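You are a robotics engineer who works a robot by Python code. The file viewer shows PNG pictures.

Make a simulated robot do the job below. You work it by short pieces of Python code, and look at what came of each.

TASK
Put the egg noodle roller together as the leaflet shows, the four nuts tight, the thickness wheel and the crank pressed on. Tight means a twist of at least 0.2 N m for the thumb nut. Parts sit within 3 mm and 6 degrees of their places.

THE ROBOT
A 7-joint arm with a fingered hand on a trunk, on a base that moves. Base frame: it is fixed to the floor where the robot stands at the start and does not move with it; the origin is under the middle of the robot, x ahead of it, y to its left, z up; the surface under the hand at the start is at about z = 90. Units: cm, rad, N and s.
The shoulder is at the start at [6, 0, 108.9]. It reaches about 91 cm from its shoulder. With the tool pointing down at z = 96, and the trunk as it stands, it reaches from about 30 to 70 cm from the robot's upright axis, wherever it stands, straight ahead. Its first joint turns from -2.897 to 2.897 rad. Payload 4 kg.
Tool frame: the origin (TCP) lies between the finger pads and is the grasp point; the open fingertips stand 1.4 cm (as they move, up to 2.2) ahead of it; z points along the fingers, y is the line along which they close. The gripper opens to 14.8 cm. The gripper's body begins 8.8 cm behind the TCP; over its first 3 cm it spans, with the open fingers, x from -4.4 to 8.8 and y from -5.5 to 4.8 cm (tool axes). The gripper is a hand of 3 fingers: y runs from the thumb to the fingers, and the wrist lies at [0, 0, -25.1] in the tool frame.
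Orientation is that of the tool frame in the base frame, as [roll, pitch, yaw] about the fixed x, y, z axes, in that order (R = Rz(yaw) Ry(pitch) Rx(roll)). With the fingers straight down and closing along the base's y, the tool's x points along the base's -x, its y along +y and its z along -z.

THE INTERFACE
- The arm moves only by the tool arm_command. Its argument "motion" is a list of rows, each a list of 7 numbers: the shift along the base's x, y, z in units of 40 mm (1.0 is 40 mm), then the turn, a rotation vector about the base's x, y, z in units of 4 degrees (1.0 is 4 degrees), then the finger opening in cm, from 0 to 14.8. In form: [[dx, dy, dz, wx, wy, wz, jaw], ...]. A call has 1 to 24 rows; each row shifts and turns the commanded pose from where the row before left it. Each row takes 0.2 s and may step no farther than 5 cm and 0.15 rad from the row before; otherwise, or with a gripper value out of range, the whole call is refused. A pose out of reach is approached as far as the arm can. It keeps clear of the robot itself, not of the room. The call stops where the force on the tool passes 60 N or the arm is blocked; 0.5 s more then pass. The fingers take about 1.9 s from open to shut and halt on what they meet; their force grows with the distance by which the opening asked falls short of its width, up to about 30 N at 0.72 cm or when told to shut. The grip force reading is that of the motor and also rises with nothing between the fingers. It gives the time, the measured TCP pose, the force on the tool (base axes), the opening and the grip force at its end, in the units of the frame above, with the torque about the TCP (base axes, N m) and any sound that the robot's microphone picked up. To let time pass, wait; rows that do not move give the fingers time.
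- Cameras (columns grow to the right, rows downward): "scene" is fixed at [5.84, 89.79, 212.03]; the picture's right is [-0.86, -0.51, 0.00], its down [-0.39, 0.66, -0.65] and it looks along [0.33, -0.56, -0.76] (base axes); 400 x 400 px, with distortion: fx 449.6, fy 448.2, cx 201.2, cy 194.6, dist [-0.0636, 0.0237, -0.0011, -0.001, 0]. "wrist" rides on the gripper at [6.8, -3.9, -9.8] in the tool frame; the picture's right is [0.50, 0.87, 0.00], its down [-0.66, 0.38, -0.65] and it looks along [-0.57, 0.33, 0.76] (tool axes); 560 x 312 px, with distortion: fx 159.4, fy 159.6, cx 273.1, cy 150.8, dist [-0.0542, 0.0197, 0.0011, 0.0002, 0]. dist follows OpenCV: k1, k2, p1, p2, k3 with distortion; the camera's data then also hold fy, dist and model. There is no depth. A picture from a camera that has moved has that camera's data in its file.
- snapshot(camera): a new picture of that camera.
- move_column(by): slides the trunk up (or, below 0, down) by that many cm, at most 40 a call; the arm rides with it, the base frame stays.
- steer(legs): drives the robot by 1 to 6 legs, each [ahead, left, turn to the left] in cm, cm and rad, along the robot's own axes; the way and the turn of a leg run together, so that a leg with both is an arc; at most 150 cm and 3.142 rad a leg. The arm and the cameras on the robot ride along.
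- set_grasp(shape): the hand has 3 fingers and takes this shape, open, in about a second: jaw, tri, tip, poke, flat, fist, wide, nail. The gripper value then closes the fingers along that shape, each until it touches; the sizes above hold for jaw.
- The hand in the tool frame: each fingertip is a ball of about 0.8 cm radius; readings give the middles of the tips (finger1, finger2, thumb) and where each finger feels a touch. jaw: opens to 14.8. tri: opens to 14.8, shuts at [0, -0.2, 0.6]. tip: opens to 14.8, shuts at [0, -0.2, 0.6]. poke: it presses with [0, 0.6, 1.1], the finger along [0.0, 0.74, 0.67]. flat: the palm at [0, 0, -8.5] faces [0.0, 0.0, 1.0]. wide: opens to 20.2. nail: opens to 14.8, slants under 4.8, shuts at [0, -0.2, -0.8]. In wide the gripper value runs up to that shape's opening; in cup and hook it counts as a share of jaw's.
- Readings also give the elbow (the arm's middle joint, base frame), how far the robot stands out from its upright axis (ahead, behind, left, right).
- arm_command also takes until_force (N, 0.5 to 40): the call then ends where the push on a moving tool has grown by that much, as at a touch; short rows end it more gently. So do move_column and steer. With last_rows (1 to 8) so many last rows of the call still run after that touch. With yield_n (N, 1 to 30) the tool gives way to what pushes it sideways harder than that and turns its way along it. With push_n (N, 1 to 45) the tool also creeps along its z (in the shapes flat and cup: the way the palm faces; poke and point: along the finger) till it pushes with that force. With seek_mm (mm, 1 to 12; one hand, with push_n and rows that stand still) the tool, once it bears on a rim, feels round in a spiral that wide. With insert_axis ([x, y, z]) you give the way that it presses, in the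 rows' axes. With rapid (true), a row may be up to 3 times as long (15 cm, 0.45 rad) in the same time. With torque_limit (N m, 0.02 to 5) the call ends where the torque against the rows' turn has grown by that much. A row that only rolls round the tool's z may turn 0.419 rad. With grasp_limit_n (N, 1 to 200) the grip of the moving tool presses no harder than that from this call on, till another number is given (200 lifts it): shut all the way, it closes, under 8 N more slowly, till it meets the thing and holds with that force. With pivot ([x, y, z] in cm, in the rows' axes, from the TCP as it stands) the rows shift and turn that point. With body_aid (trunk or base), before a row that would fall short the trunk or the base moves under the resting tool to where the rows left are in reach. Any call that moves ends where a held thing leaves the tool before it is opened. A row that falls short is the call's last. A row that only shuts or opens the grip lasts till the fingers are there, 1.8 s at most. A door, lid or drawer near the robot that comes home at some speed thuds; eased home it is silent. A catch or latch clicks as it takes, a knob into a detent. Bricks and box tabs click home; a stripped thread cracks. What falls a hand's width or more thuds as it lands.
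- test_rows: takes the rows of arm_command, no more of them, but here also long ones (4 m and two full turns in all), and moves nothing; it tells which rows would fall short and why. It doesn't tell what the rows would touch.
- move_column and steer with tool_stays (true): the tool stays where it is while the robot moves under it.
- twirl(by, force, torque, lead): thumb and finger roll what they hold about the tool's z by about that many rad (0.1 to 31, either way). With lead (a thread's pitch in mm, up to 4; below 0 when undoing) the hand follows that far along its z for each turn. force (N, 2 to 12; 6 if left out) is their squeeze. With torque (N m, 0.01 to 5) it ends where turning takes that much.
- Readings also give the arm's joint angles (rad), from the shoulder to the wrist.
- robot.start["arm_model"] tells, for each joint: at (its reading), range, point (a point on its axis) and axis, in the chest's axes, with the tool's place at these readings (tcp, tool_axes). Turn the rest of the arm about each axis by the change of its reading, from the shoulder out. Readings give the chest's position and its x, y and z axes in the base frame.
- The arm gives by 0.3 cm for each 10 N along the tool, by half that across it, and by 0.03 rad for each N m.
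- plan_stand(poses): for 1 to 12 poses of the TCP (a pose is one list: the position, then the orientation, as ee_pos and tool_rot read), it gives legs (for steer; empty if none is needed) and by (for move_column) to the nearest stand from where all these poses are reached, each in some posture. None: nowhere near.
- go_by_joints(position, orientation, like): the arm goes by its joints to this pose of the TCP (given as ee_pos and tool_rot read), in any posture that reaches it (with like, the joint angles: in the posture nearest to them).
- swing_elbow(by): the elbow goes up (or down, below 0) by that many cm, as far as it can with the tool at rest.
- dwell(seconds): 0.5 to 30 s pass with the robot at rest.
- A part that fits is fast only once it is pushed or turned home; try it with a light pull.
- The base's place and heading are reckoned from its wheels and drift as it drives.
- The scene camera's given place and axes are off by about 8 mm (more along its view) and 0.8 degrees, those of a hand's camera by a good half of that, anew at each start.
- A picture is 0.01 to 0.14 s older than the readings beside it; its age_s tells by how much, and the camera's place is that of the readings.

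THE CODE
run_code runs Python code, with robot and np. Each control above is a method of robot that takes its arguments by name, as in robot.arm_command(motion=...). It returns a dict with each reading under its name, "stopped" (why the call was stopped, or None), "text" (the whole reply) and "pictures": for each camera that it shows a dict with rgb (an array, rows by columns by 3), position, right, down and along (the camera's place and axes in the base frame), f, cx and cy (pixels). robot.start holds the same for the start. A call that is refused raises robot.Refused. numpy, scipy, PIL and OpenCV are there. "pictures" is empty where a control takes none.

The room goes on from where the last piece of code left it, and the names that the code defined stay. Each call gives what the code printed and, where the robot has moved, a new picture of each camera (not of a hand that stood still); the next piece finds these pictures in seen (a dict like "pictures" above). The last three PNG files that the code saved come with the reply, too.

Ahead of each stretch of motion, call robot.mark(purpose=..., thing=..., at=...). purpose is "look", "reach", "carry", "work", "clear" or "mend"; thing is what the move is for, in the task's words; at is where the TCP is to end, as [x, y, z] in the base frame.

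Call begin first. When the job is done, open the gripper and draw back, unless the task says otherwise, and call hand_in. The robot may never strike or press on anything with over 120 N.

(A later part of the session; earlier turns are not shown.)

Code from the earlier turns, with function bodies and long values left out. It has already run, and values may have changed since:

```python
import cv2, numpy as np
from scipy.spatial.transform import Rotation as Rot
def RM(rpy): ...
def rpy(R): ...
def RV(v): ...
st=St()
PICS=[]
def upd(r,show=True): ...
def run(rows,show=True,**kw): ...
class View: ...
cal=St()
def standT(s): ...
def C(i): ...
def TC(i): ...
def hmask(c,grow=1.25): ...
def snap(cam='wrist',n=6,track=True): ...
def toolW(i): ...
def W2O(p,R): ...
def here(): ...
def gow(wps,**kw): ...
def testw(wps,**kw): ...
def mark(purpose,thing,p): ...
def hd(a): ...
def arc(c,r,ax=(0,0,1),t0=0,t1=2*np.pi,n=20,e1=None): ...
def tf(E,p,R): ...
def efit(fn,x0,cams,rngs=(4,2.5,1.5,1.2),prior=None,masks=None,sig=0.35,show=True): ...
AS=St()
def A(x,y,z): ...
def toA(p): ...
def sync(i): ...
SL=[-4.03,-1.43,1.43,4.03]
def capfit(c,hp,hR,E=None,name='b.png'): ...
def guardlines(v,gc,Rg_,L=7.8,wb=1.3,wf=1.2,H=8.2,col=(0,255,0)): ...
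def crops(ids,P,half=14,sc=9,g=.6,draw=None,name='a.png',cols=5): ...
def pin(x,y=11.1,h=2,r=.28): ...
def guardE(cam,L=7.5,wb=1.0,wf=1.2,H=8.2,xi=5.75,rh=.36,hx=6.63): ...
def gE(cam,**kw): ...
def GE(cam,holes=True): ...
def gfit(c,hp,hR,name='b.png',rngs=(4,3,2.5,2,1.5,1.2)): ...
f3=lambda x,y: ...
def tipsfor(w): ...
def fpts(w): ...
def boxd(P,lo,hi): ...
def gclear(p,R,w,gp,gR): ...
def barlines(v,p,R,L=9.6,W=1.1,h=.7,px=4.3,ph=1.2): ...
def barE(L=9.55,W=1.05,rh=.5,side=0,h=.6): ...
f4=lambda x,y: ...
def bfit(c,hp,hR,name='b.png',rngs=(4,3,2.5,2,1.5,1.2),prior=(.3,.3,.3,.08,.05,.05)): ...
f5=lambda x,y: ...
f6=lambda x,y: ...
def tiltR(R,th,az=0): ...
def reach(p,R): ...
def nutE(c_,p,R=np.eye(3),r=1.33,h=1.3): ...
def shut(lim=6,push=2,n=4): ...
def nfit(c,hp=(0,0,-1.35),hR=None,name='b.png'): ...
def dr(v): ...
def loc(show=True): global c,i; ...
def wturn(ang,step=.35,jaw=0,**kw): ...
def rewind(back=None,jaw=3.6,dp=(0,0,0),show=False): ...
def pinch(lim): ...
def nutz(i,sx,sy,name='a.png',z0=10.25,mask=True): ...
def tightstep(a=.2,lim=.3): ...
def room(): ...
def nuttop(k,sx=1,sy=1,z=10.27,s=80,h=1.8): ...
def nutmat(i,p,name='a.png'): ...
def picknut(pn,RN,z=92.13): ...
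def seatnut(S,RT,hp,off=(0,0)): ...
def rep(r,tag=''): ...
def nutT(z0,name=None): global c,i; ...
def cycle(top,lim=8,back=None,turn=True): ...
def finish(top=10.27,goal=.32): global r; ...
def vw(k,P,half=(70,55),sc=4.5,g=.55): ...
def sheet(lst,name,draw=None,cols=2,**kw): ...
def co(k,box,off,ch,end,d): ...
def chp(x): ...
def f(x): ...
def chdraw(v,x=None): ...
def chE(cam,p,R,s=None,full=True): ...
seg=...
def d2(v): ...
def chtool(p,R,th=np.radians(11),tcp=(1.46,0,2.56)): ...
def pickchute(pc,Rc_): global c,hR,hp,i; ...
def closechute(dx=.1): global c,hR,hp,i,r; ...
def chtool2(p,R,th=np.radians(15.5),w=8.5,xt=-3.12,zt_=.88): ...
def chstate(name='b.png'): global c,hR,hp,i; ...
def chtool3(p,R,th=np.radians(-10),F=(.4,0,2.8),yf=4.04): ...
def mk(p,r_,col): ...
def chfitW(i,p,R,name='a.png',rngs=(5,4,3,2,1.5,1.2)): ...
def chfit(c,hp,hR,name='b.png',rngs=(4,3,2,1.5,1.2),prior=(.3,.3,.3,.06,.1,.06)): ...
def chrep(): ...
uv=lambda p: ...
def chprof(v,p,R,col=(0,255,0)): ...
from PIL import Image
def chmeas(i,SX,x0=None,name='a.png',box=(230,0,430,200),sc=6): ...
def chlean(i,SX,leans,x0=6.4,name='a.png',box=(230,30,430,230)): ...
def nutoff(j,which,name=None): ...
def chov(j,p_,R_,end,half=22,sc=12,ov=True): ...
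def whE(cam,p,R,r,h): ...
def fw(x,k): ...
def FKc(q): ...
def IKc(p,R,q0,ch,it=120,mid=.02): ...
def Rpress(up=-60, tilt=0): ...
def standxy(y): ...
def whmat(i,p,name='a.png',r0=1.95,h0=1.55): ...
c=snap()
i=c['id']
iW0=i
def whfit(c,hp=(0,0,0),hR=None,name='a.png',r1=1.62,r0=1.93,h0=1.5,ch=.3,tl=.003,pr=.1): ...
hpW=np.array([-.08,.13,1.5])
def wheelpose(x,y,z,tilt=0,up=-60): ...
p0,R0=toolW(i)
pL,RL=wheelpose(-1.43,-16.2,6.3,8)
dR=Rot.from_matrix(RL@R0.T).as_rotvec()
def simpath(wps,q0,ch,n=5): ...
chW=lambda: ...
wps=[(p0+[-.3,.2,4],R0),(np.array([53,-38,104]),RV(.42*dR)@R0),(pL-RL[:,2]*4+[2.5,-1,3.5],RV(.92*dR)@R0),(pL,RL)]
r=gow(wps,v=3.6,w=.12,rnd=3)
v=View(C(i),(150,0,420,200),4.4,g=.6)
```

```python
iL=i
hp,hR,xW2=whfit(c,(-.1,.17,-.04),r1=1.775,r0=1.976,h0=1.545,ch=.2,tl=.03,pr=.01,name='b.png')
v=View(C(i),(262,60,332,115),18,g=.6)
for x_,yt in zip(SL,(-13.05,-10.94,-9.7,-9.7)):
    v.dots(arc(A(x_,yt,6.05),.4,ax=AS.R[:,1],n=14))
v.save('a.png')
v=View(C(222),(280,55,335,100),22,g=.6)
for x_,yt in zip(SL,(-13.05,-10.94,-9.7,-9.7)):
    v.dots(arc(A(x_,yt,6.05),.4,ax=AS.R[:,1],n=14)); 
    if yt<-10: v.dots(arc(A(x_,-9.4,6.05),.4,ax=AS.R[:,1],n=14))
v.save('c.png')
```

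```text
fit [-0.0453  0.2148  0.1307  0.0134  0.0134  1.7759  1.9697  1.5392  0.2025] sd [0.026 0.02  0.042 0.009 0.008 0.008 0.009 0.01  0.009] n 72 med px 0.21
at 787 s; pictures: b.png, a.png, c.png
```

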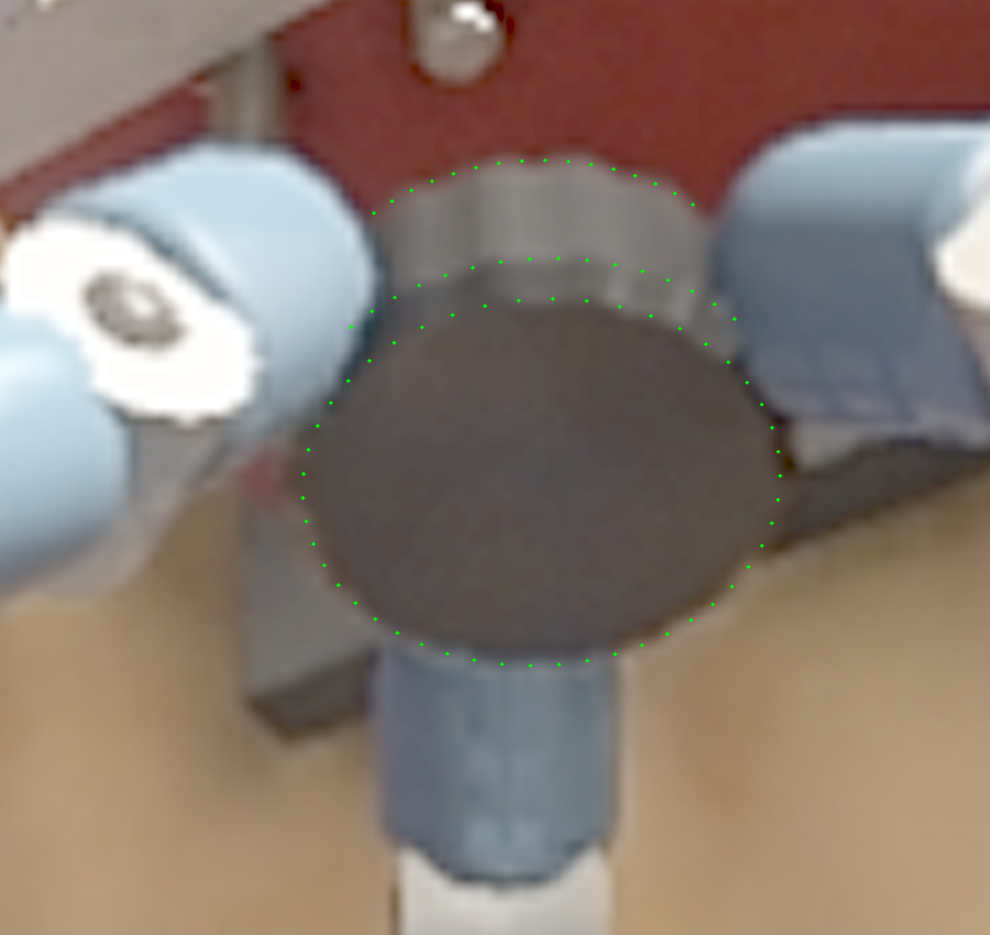

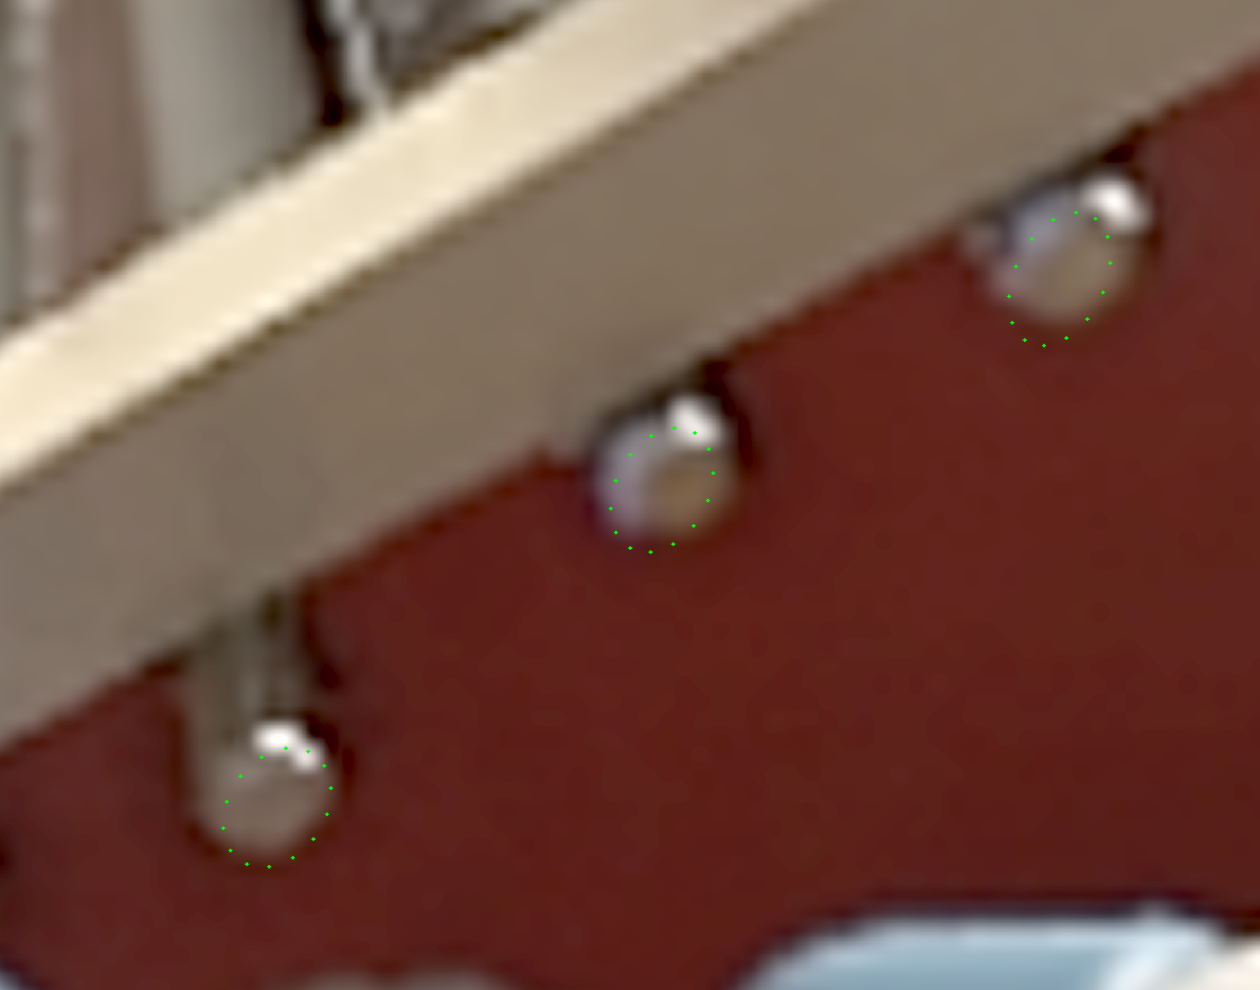

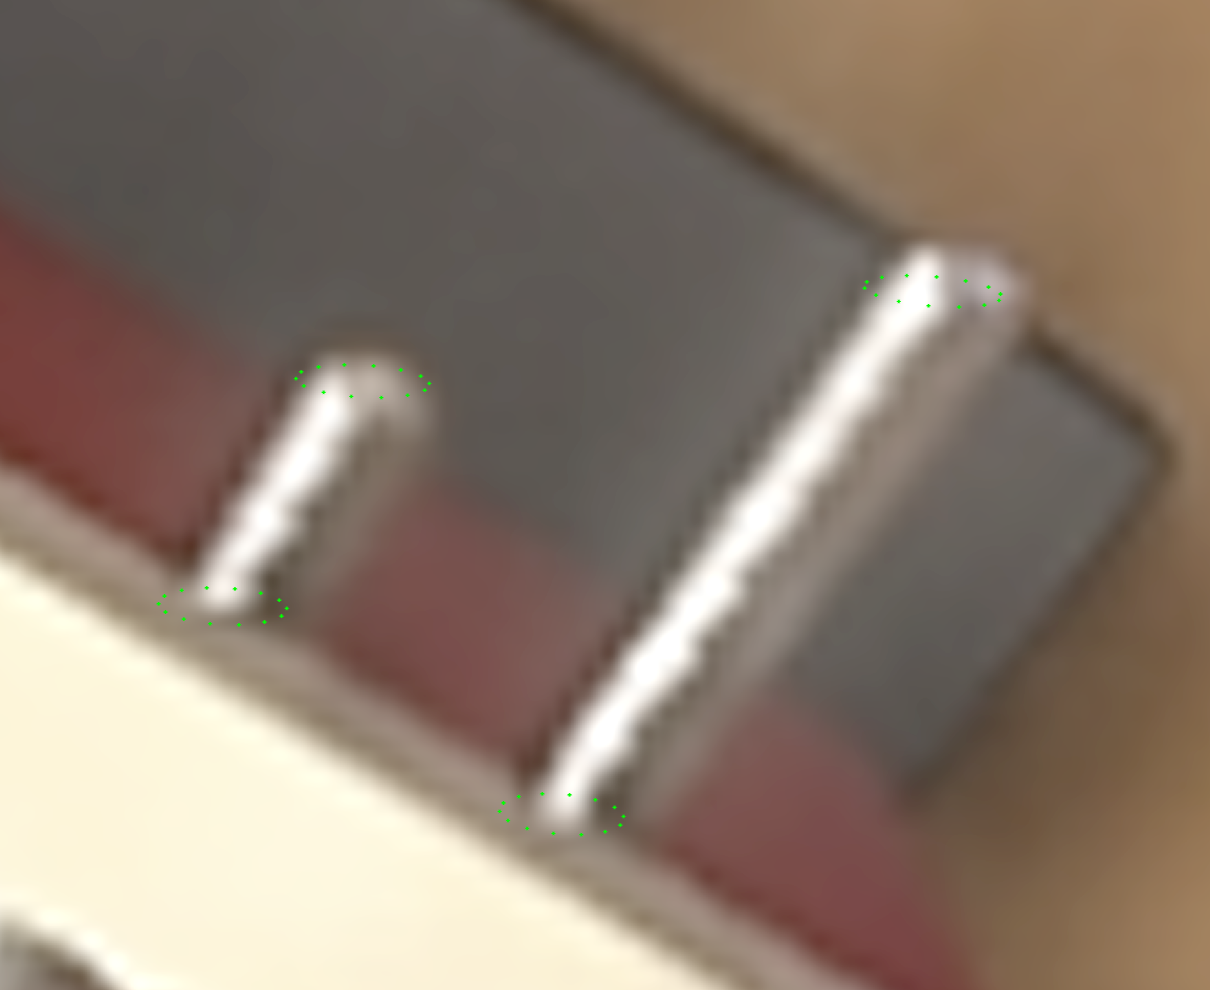

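```python
MP=dict(zc=8.4,yo=-9.42,yi=-7.62,xs=7.85,sh=6.62,bx=8.36,by=-12.35,bt=-1.45)
def machE(cam,m=MP):
    cp=toA(cam['position']); zc,yo,yi,xs,sh,bx,by,bt=[m[k] for k in('zc','yo','yi','xs','sh','bx','by','bt')]
    E=[seg((-5,yo,zc),(5,yo,zc),n=30),seg((-4.5,yi,zc),(4.5,yi,zc),n=24),seg((-7.5,yo,sh),(-5,yo,sh),n=8),seg((-3.2,yo,sh),(-2.3,yo,sh),n=3),seg((-.6,yo,sh),(.6,yo,sh),n=4),seg((5,yo,sh),(7.6,yo,sh),n=8),
       seg((xs,yo,.3),(xs,yo,zc-.2),n=24),seg((-xs,yo,.3),(-xs,yo,zc-.2),n=24),seg((-7.5,yo,0),(7.5,yo,0),n=36),
       seg((-bx+.2,by,0),(bx-.2,by,0),n=36),seg((bx,by+.2,0),(bx,-9,0),n=10),seg((-bx,by+.2,0),(-bx,-9.5,0),n=10)]
    E=np.concatenate(E); return np.c_[E[:,:3]@AS.R.T+AS.o,E[:,3:]@AS.R.T]
def shaftE(cam,x,z,yt,r=.47,y0=-9.9,ch=.15):
    cp=toA(cam['position']); d=np.array([cp[0]-x,cp[2]-z]); a=np.arctan2(d[1],d[0]); da=np.arccos(r/np.linalg.norm(d))
    E=[seg((x+r*np.cos(a+s*da),y0,z+r*np.sin(a+s*da)),(x+r*np.cos(a+s*da),yt+ch,z+r*np.sin(a+s*da)),n=10,trim=.02) for s in(1,-1)]
    t=a+np.pi+np.linspace(-.9,.9,8); rr=r-ch*.8
    E.append(np.c_[x+rr*np.cos(t),np.full(8,yt),z+rr*np.sin(t),-np.sin(t),np.zeros(8),np.cos(t)])
    E=np.concatenate(E); return np.c_[E[:,:3]@AS.R.T+AS.o,E[:,3:]@AS.R.T]
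def handmask(j,g=1.15):
    m=hmask(PICS[j],g)
    if j>=iW0 and HELD[0]=='wheel': cv2.circle(m,(283,138),27,1,-1)
    return m
HELD=['wheel']
js=[222,227]; cams=[C(j) for j in js]; keys=list(MP)
def fm(x,k):
    m=dict(zip(keys,np.array([MP[q] for q in keys])+x[:8])); E=machE(cams[k],m)
    E=np.r_[E,shaftE(cams[k],-1.43+x[8],6.05+x[9],-10.94+x[10],r=.47+x[14]),shaftE(cams[k],-4.03+x[11],6.05+x[12],-13.05+x[13],r=.47+x[14])]
    E[:,:3]+=AS.R@x[15+3*k:18+3*k]; return E
xm=efit(fm,np.zeros(21),cams,masks=[handmask(j) for j in js],rngs=(3,2,1.5,1.2),prior=[.2,.05,.1,.05,.1,.05,.1,.1]+[.15,.15,.2,.15,.1,.2,.05]+[.15]*6)
View(cams[0],(185,0,350,120),7,g=.6).dots(fm(xm,0)).save('a.png'); View(cams[1],(205,0,390,175),6,g=.6).dots(fm(xm,1)).save('b.png')
```

```text
fit [-0.3238  0.0432  0.0484 -0.0519 -0.1438  0.0068 -0.222   0.     -0.1893 -0.1083  0.0779 -0.1626  0.1383 -0.1403 -0.0939  0.0014 -0.1163 -0.0882  0.0495
  0.0795  0.0301] sd [0.027 0.037 0.04  0.024 0.024 0.025 0.038 0.1   0.014 0.032 0.041 0.034 0.067 0.042 0.006 0.013 0.039 0.084 0.01  0.06  0.045] n 451 med px 0.1
at 787 s; pictures: a.png, b.png
```

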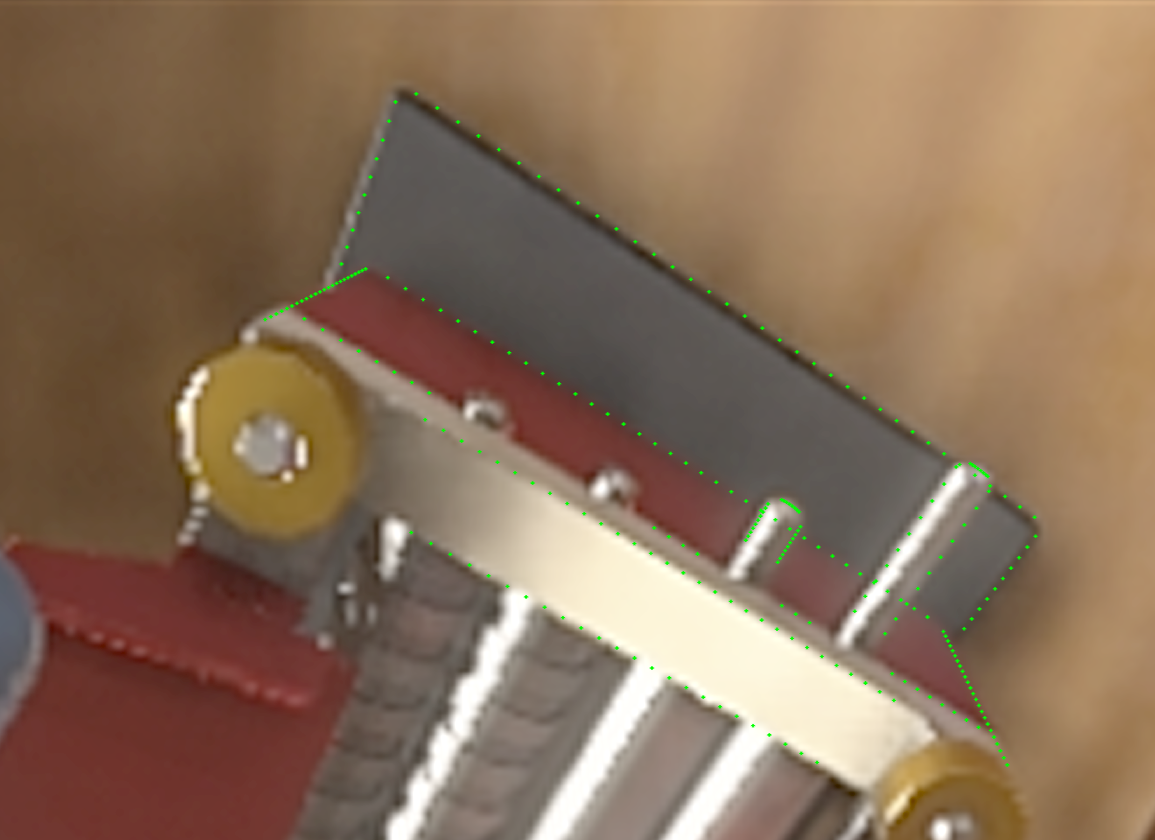

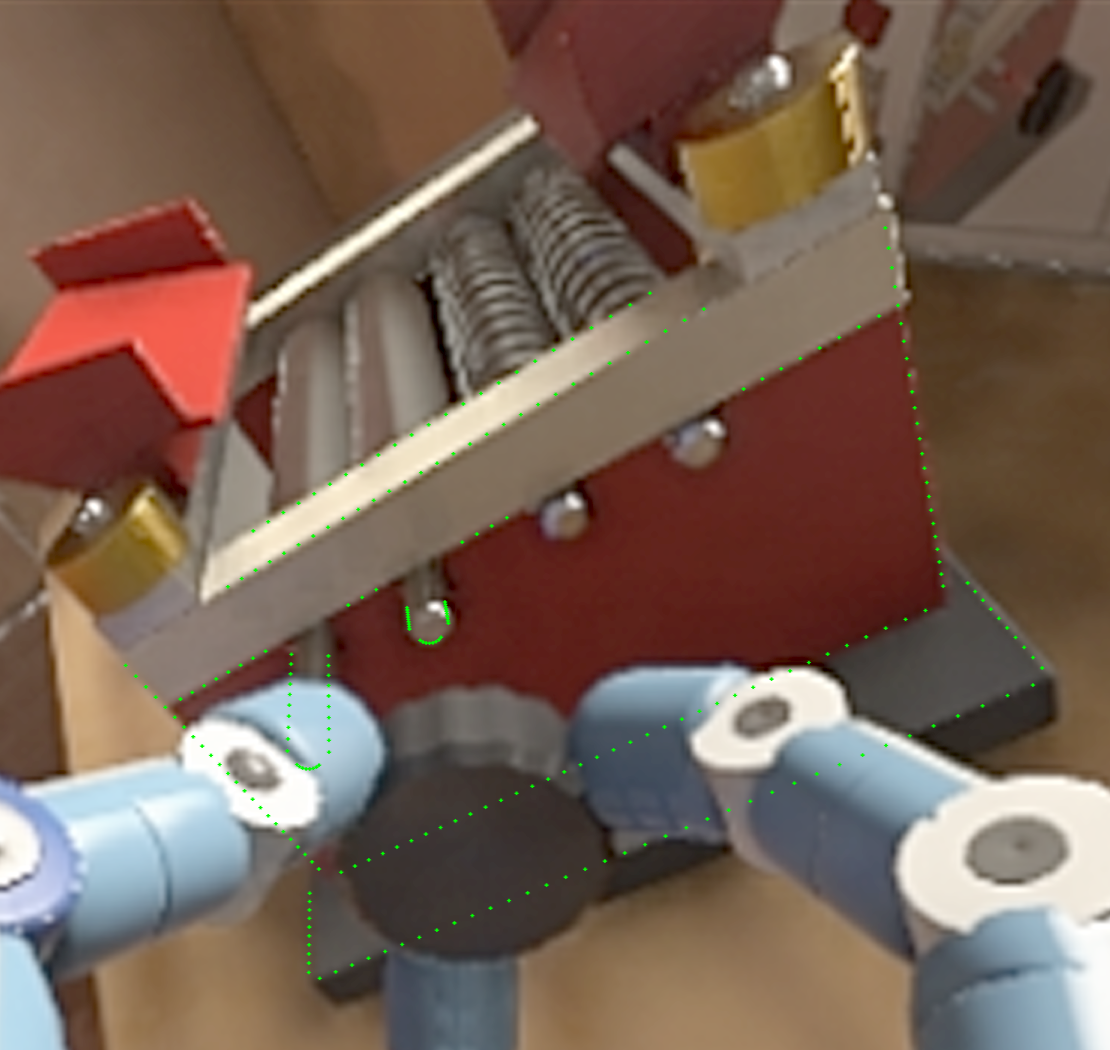

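```python
MP={k:MP[k]+xm[n] for n,k in enumerate(keys)}
S2=np.array([-1.43,-10.94,6.05])+xm[[8,10,9]]; S1=np.array([-4.03,-13.05,6.05])+xm[[11,13,12]]; print(S2,S1)
def mloc(j,name='a.png',box=(180,0,440,200),sc=4.5):
    cj=C(j); E0=machE(cj,MP); o=A(0,-9.4,5); E0=np.c_[E0[:,:3]-o,E0[:,3:]]
    fn=lambda x,k:tf(E0,o+AS.R@x[:3],AS.R@RV(x[3:])@AS.R.T)
    x=efit(fn,np.zeros(6),[cj],masks=[handmask(j)],rngs=(4,3,2,1.5,1.2),prior=(.3,.3,.3,.006,.006,.006))
    if name: View(cj,box,sc,g=.6).dots(fn(x,0)).save(name)
    return lambda q:o+AS.R@(x[:3]+RV(x[3:])@(np.array(q)-[0,-9.4,5]))
M=mloc(i,None); print(toA(M(S2)))
hpW=np.array([-.08,.34,1.55])
sync(i)
R2_=Rpress(); pP=M(S2+[0,-.6,0])-R2_@hpW
r=gow([(pP-R2_[:,2]*1.2,R2_),(pP,R2_)],v=1.5,w=.06,rnd=.5,until_force=3.2)
print(r['joint angles'],r['elbow'],r['fingertips'],r['chest position'])
loc(); M=mloc(i)
hp,hR,xW2=whfit(c,(-.08,.35,0),r1=1.775,r0=1.976,h0=1.545,ch=.2,tl=.03,pr=.01,name='b.png')
pt,Rt=toolW(i); print('bore-tip',(AS.R.T@(pt+Rt@hpW-M(S2))).round(2),'axis',(AS.R.T@Rt[:,2]).round(3))
```

```text
[ -1.61927362 -10.8621395    5.94173328] [ -4.19262936 -13.1903273    6.18833697]
fit [ 0.0525  0.0709  0.0333 -0.0013  0.0012  0.0021] sd [0.014 0.019 0.01  0.003 0.002 0.003] n 145 med px 0.08
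[ -1.56249956 -10.79338197   5.97888729]
t 789.2 pos [43.3, -4.67, 97.87] rot [-1.566, -0.524, -0.499] F [-0.3, 0.6, 0.3] T [-0.02, -0.02, 0.0] w 3.23 g 16.2 stop None
   | touch: [[1.72, 1.08, 0.5], [-1.56, 1.18, 0.49], [-0.02, -1.48, 0.48]]
   | joints allow a turn about the tool's z of: [5.236, -3.142]
[0.161, 0.857, 0.447, 2.334, 2.243, 1.307, -0.726] [29.38, -37.62, 128.34] [[2.05, 1.27, 0.49], [-2.06, 1.31, 0.46], [0.01, -1.95, 0.54]] [-4.27, -34.96, 108.82]
pic 228 wrist
leaf 228 5 [-0.48  0.05]
dp [ 0.05   0.006 -0.057  0.     0.001  0.   ] stand [-0.417 -0.316  0.005] tool [ -1.64 -12.96   6.22]
fit [0.0588 0.0017 0.0832 0.0038 0.0054 0.005 ] sd [0.016 0.016 0.008 0.003 0.002 0.003] n 146 med px 0.16
fit [-0.0577  0.1132  0.1098 -0.0021  0.0162  1.772   1.9721  1.5435  0.2003] sd [0.026 0.02  0.042 0.009 0.008 0.008 0.009 0.01  0.009] n 74 med px 0.2
bore-tip [ 0.   -0.54 -0.14] axis [-0.001  1.     0.002]
at 789 s; pictures: scene, wrist, a.png, b.png
```

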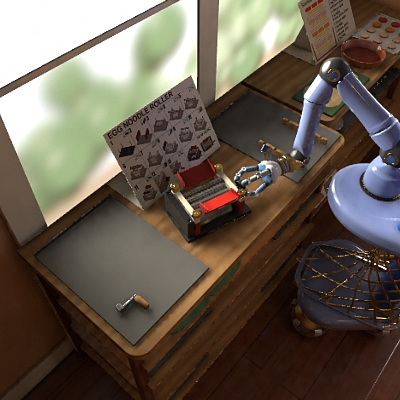

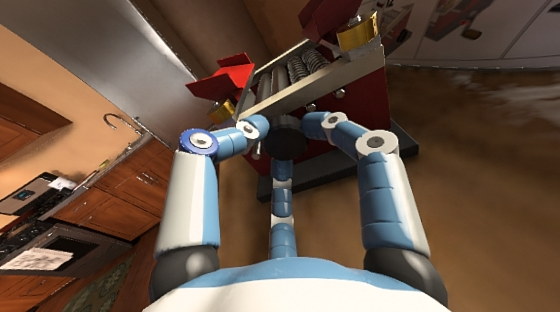

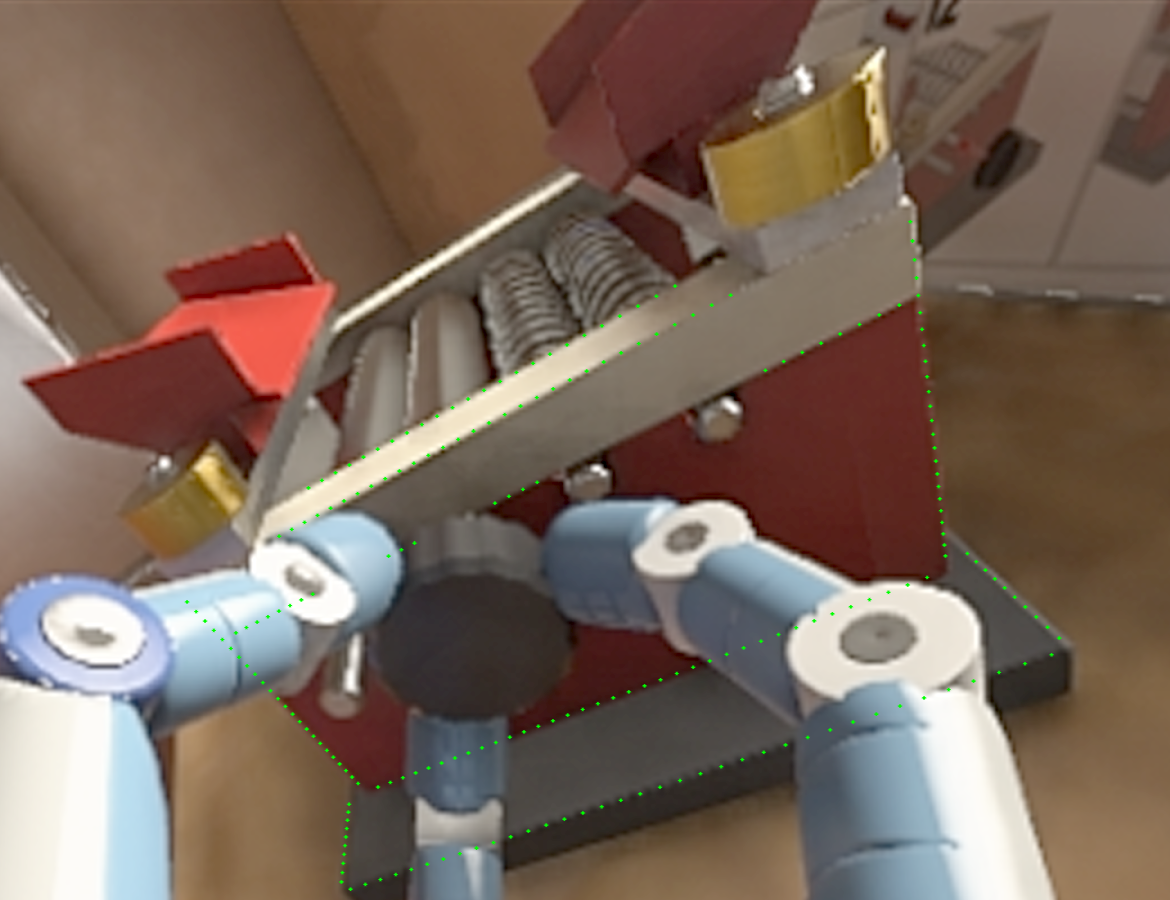

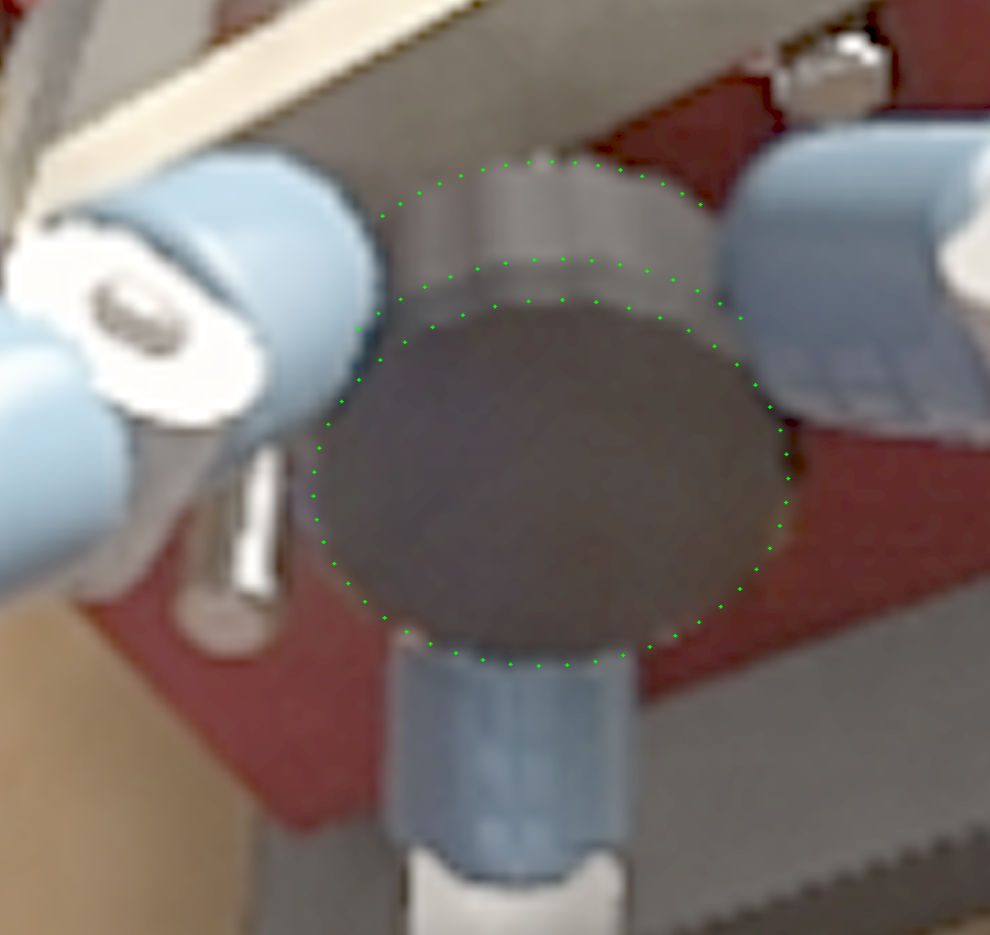

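```python
js=[222,227,228]; cams=[C(j) for j in js]; Ms=[mloc(j,None) for j in js]
def TM(M,E):
    o=M([0,0,0]); Rm=np.array([M(e)-o for e in np.eye(3)]).T
    q=(E[:,:3]-AS.o)@AS.R; return np.c_[q@Rm.T+o,(E[:,3:]@AS.R)@Rm.T]
def fs(x,k):
    E=np.r_[shaftE(cams[k],x[0],x[2],x[1],r=x[6],y0=-9.6),shaftE(cams[k],x[3],x[5],x[4],r=x[6])]; return TM(Ms[k],E)
mk=[handmask(j,1.0) for j in js]
mk[2]=np.ones_like(mk[2]); mk[2][140:163,249:262]=0
xs=efit(fs,np.r_[S2,S1[:2],6.0,.42],cams,masks=mk,rngs=(2,1.5,1.2),prior=[.2]*6+[.03])
ims=[View(cams[0],(280,55,335,110),9,g=.6).dots(fs(xs,0)).im,View(cams[1],(245,85,300,140),9,g=.6).dots(fs(xs,1)).im,View(cams[2],(230,115,285,170),9,g=.6).dots(fs(xs,2)).im]
Image.fromarray(np.hstack(ims)).save('a.png')
```

```text
fit [ 0.0374 -0.1052 -0.1732 -0.0012  0.0004  0.0025] sd [0.018 0.009 0.038 0.001 0.003 0.001] n 215 med px 0.12
fit [ 0.0563  0.0549  0.0306 -0.0011  0.0011  0.0025] sd [0.014 0.019 0.01  0.003 0.002 0.003] n 145 med px 0.08
fit [0.0588 0.0017 0.0832 0.0038 0.0054 0.005 ] sd [0.016 0.016 0.008 0.003 0.002 0.003] n 146 med px 0.16
fit [ -1.6574 -10.8613   5.9322  -4.2969 -13.1948   6.0409   0.3647] sd [0.011 0.019 0.025 0.013 0.017 0.022 0.006] n 112 med px 0.2
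at 789 s; pictures: a.png
```

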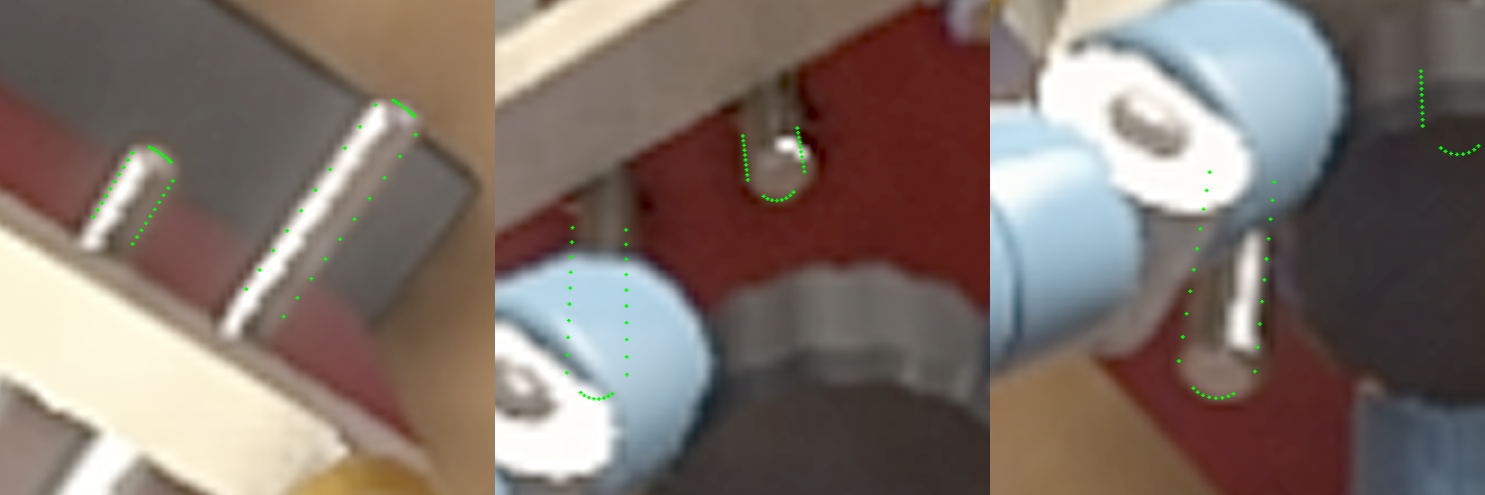

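```python
S2=np.array([-1.59,-10.88,5.98]); S1=np.array([-4.22,-13.2,6.02]); hpW=np.array([-.04,.40,1.6])
M=Ms[2]; sync(i); Y=AS.R[:,1]
p1=M(S2+[0,-.3,0])-R2_@hpW
mark('work','thickness wheel',p1+1.5*Y)
r=gow([(p1,R2_),(p1+1.6*Y,R2_)],v=.2,ease=False,until_force=4)
def wstate(name='a.png'):
    global M,hp,hR
    loc(False); M=mloc(i,name)
    hp,hR,_x=whfit(c,hpW*[1,1,0],r1=1.775,r0=1.976,h0=1.545,ch=.2,tl=.05,pr=.01,name='b.png')
    pt,Rt=toolW(i); print('tool bore-tip',(AS.R.T@(pt+Rt@hpW-M(S2))).round(2),'seen',(AS.R.T@(pt+Rt@(hp-1.545*hR[:,2])-M(S2))).round(2),'axis',(AS.R.T@Rt@-hR[:,2]).round(3),'tips',c['tips'])
print(AS.R.T@np.array(r['force'])); wstate()
```

```text
t 791.5 pos [43.94, -3.23, 98.12] rot [-1.57, -0.524, -0.5] F [-1.6, -2.4, -2.0] T [-0.04, 0.0, -0.05] w 2.99 g 16.1 stop None
   | touch: [[1.53, 1.18, 0.58], [-1.61, 1.12, 0.6], [-0.09, -1.5, 0.45]]
   | joints allow a turn about the tool's z of: [5.061, -3.142]
[-0.27155081 -2.87163023 -2.        ]
pic 229 wrist
leaf 229 4 [-0.28 -0.05]
fit [ 0.1755 -0.0556  0.0807  0.0033  0.0071  0.0163] sd [0.014 0.013 0.007 0.003 0.002 0.002] n 139 med px 0.14
fit [-0.1438  0.0986  0.0439 -0.0056  0.0169  1.7742  1.9726  1.5431  0.2011] sd [0.027 0.022 0.044 0.01  0.009 0.008 0.009 0.01  0.01 ] n 70 med px 0.23
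tool bore-tip [-0.16  1.23  0.  ] seen [-0.21  1.22 -0.15] axis [0.016 1.    0.005] tips [[1.75, 1.17, 0.42], [-1.8, 1.29, 0.48], [0.03, -1.71, 0.43]]
at 792 s; pictures: scene, wrist, a.png, b.png
```

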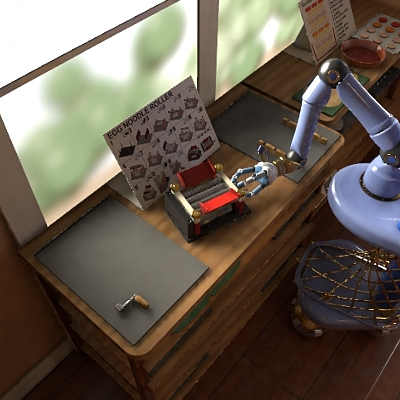

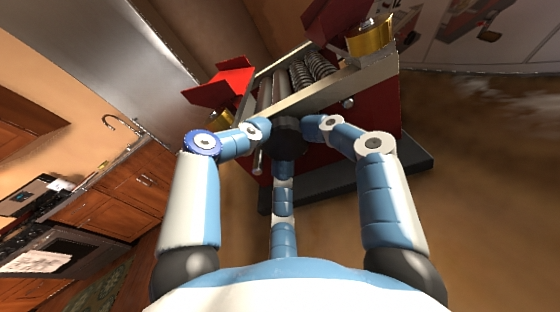

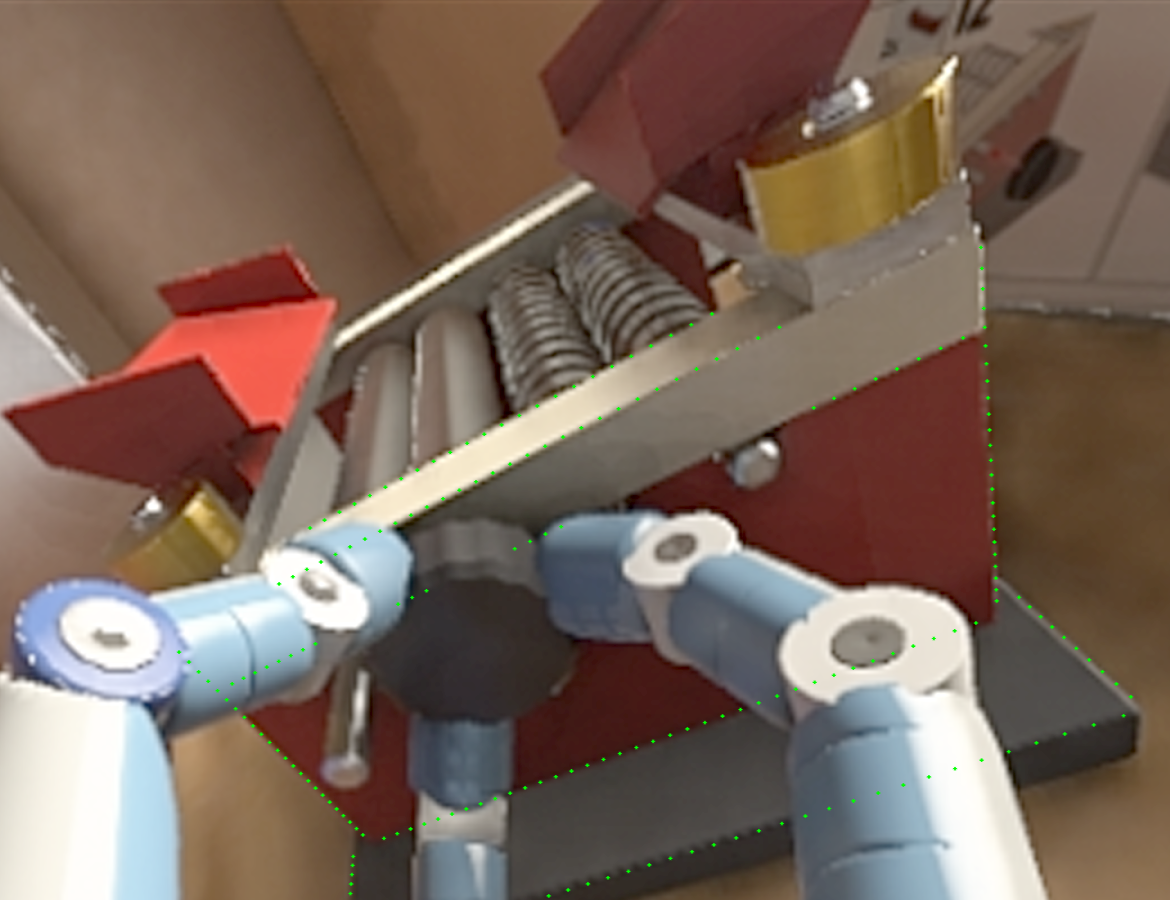

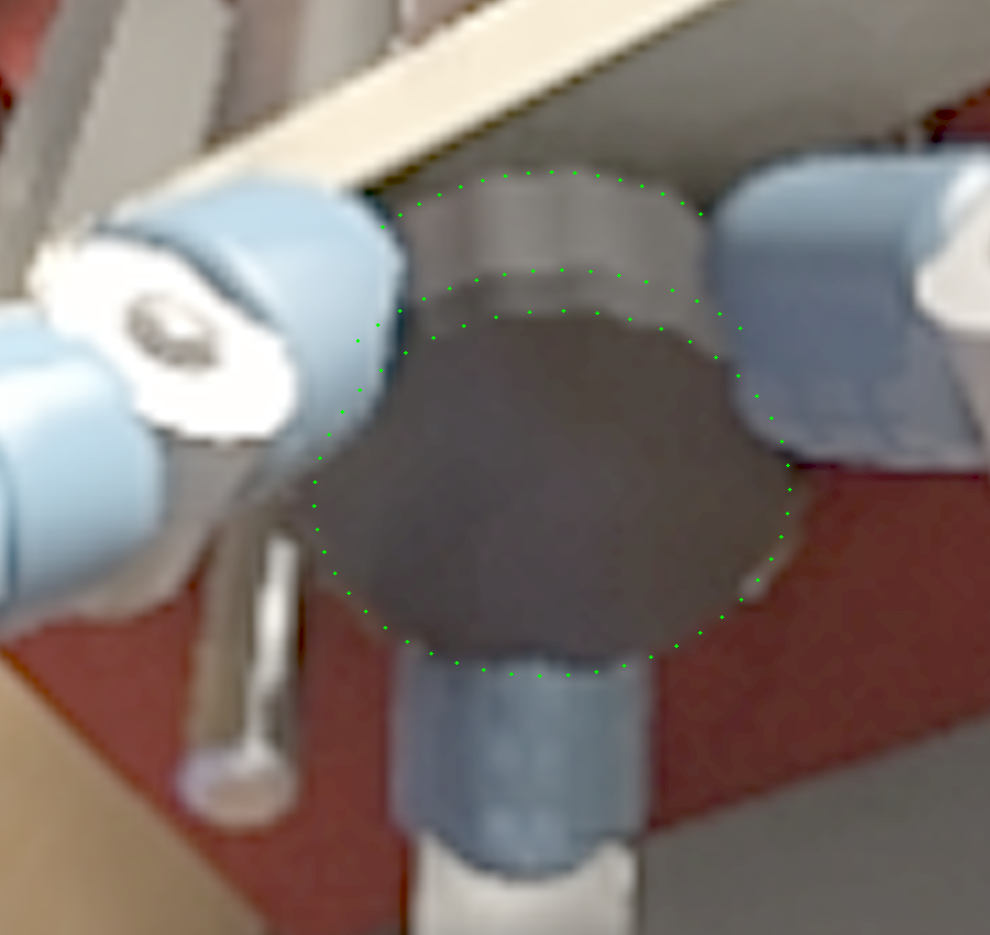

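```python
p_a=np.array(r['ee_pos'])
Yo=W2O(None,AS.R)[1][:,1]
r=run([list(Yo*.15/4)+[0,0,0,0]]*6+[[0]*7]*2,until_force=14)
print(AS.R.T@np.array(r['force']),(np.array(r['ee_pos'])-p_a)@Yo); print(r['text'][:420]); wstate()
```

```text
t 793.5 pos [44.07, -2.93, 98.12] rot [-1.569, -0.522, -0.499] F [-3.5, -5.6, 0.7] T [0.03, 0.0, 0.01] w 3.01 g 16.0 stop stopped in row 7: the force on the tool changed by as much as was asked; the commanded pose now lies on the row's line, as far along as the tool got
   | touch: [[1.64, 1.24, 0.61], [-1.57, 1.2, 0.57], [-0.06, -1.49, 0.42]]
   | joints allow a turn about the tool's z of: [5.061, -3.142]
   | heard: snap
   | stopped in row 7: the force on the tool changed by as much as was asked; the commanded pose now lies on the row's line, as far along as the tool got
[-0.42802685 -6.58990084  0.7       ] 0.32564862364428165
clock: 793.5
ee_pos: [44.07, -2.93, 98.12]
tool_rot: [-1.569, -0.522, -0.499]
force: [-3.5, -5.6, 0.7]
ft_torque: [0.03, 0.0, 0.01]
gripper_width: 3.01
gripper_force: 16.0
shape: tip
fingertips: [[1.75, 1.17, 0.42], [-1.8, 1.29, 0.48], [-0.01, -1.72, 0.39]]
touch: [[1.64, 1.24, 0.61], [-1.57, 1.2, 0.57], [-0.06, -1.49, 0.42]]
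joint angles: [0.127, 0.862, 0.468, 2.293, 2.285, 1.279, -0.717]
elbow: [29.35, -36.4, 128.1
pic 230 wrist
leaf 230 4 [-0.33 -0.05]
fit [ 0.1054 -0.0197  0.0323  0.0022  0.0049  0.0096] sd [0.017 0.014 0.008 0.003 0.002 0.003] n 136 med px 0.21
fit [-0.1484  0.0402  0.0868 -0.1339 -0.0874  1.7846  1.9637  1.5403  0.2002] sd [0.027 0.021 0.044 0.014 0.012 0.008 0.009 0.01  0.01 ] n 57 med px 0.34
tool bore-tip [-0.1   1.41 -0.01] seen [-0.22  1.43 -0.37] axis [-0.008  0.988 -0.157] tips [[1.75, 1.17, 0.42], [-1.8, 1.29, 0.48], [-0.01, -1.72, 0.39]]
at 794 s; pictures: scene, wrist, a.png, b.png
```

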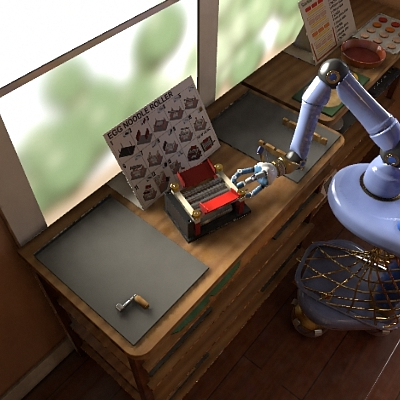

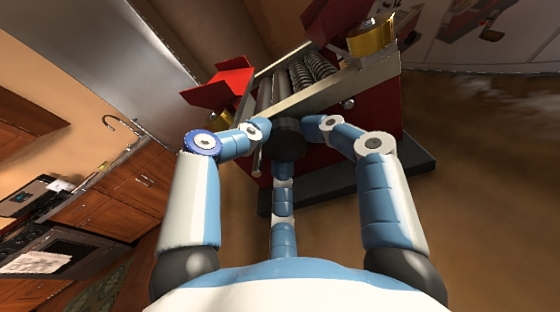

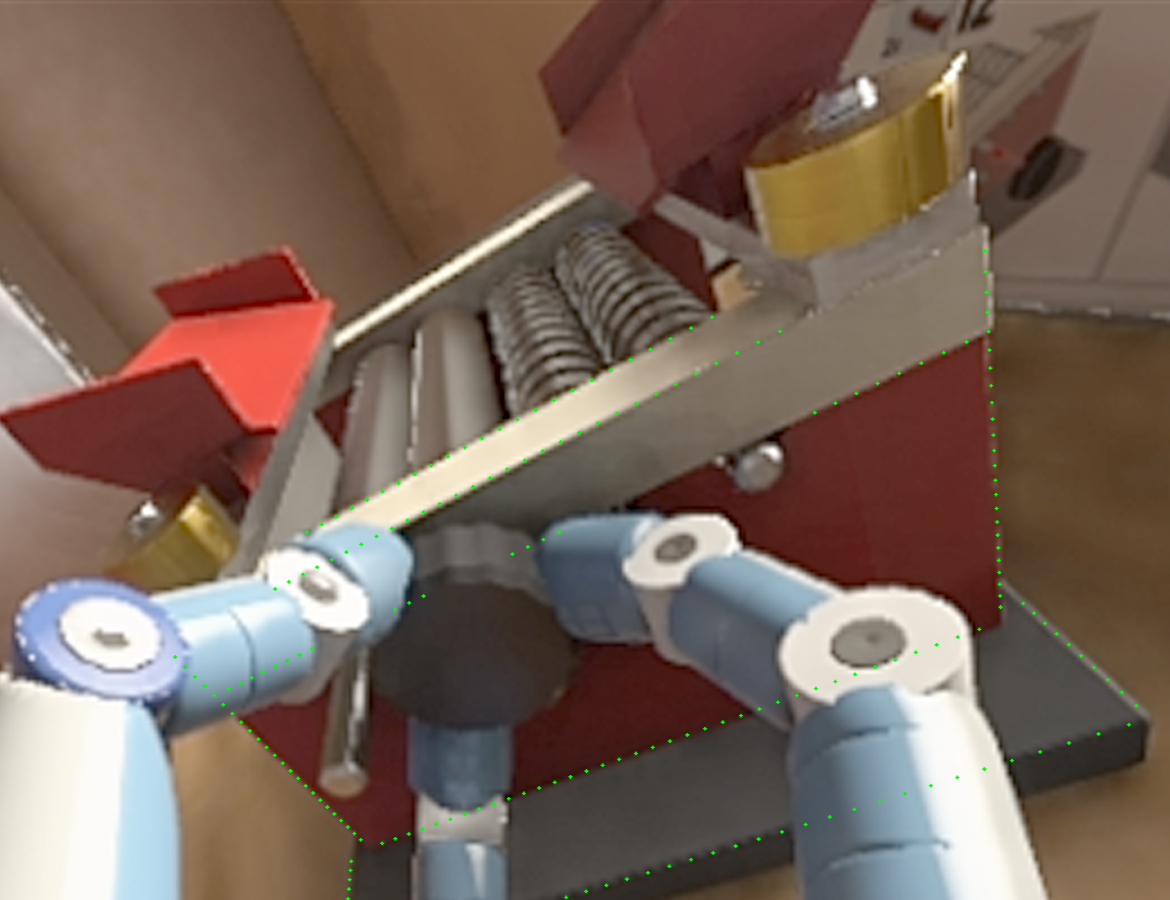

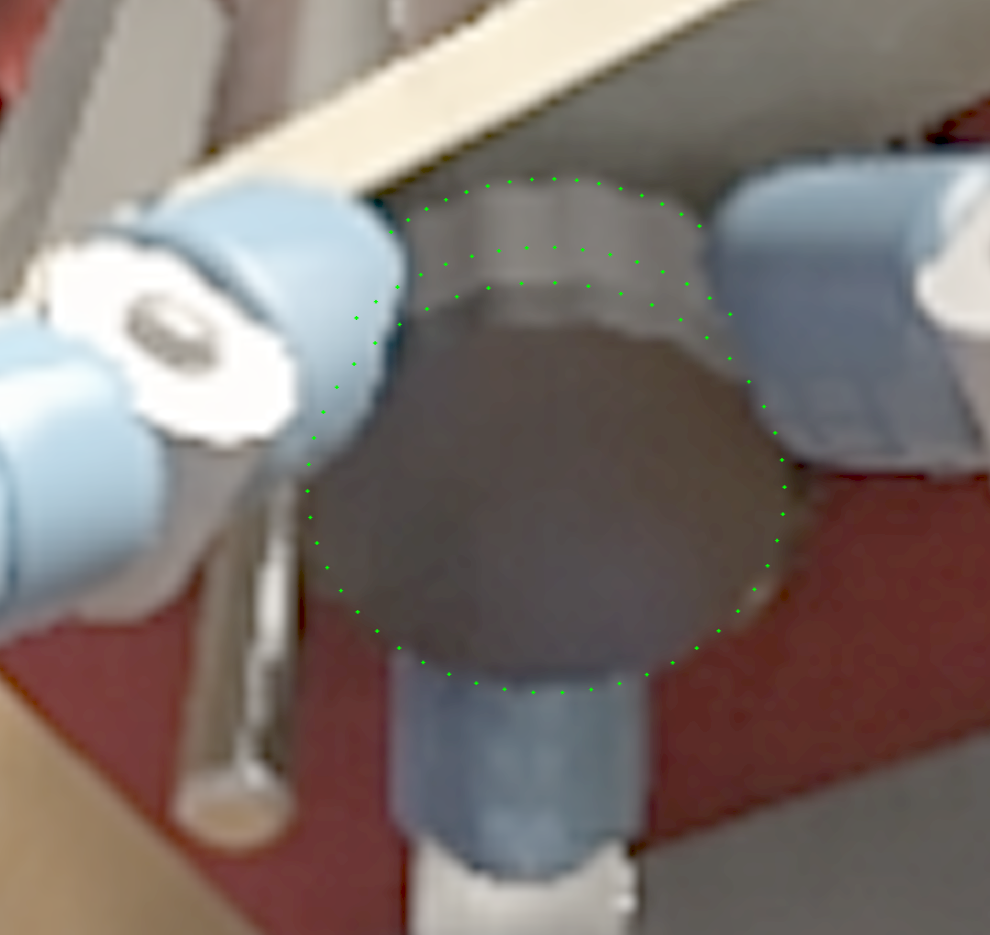

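```python
iW1=i; p_b=np.array(r['ee_pos'])
r=run([list(-Yo*.15/4)+[0,0,0,0]]*2,show=False)
print(AS.R.T@np.array(r['force']),(np.array(r['ee_pos'])-p_b)@Yo)
r=run([list(-Yo*.12/4)+[0,0,0,0]]*8+[[0]*7]*2,until_force=4)
print(AS.R.T@np.array(r['force']),(np.array(r['ee_pos'])-p_b)@Yo)
loc(False); M=mloc(i,'a.png'); pt,Rt=toolW(i); print('tool bore-tip',(AS.R.T@(pt+Rt@hpW-M(S2))).round(2),c['tips'])
hp,hR,_x=whfit(c,(-.2,.5,-.1),r1=1.775,r0=1.976,h0=1.545,ch=.2,tl=.005,pr=.01,name='b.png')
```

```text
[-0.54819574  1.8626544   1.2       ] -0.22747605679196112
t 796.0 pos [43.86, -3.26, 98.12] rot [-1.569, -0.522, -0.499] F [1.1, 1.8, 0.8] T [0.01, 0.0, 0.02] w 2.92 g 16.4 stop stopped in row 4: the force on the tool changed by as much as was asked; the commanded pose now lies on the row's line, as far along as the tool got
   | touch: [[1.58, 1.2, 0.8], [-1.63, 1.3, 0.51], [-0.05, -1.54, 0.5]]
   | joints allow a turn about the tool's z of: [5.061, -3.142]
   | stopped in row 4: the force on the tool changed by as much as was asked; the commanded pose now lies on the row's line, as far along as the tool got
[0.11559708 2.10633267 0.8       ] -0.390238129864182
pic 231 wrist
leaf 231 4 [-0.14 -0.02]
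fit [ 0.092  -0.018   0.0292  0.0043  0.0023  0.0055] sd [0.016 0.014 0.008 0.003 0.002 0.003] n 137 med px 0.16
tool bore-tip [-0.03  1.15 -0.02] [[1.78, 1.25, 0.53], [-1.8, 1.29, 0.48], [0.05, -1.77, 0.58]]
fit [ 0.03   -0.0227  0.0467 -0.0006  0.0009  1.7713  1.9774  1.545   0.2016] sd [0.026 0.022 0.044 0.005 0.004 0.008 0.009 0.01  0.009] n 69 med px 0.32
at 796 s; pictures: scene, wrist, a.png, b.png
```

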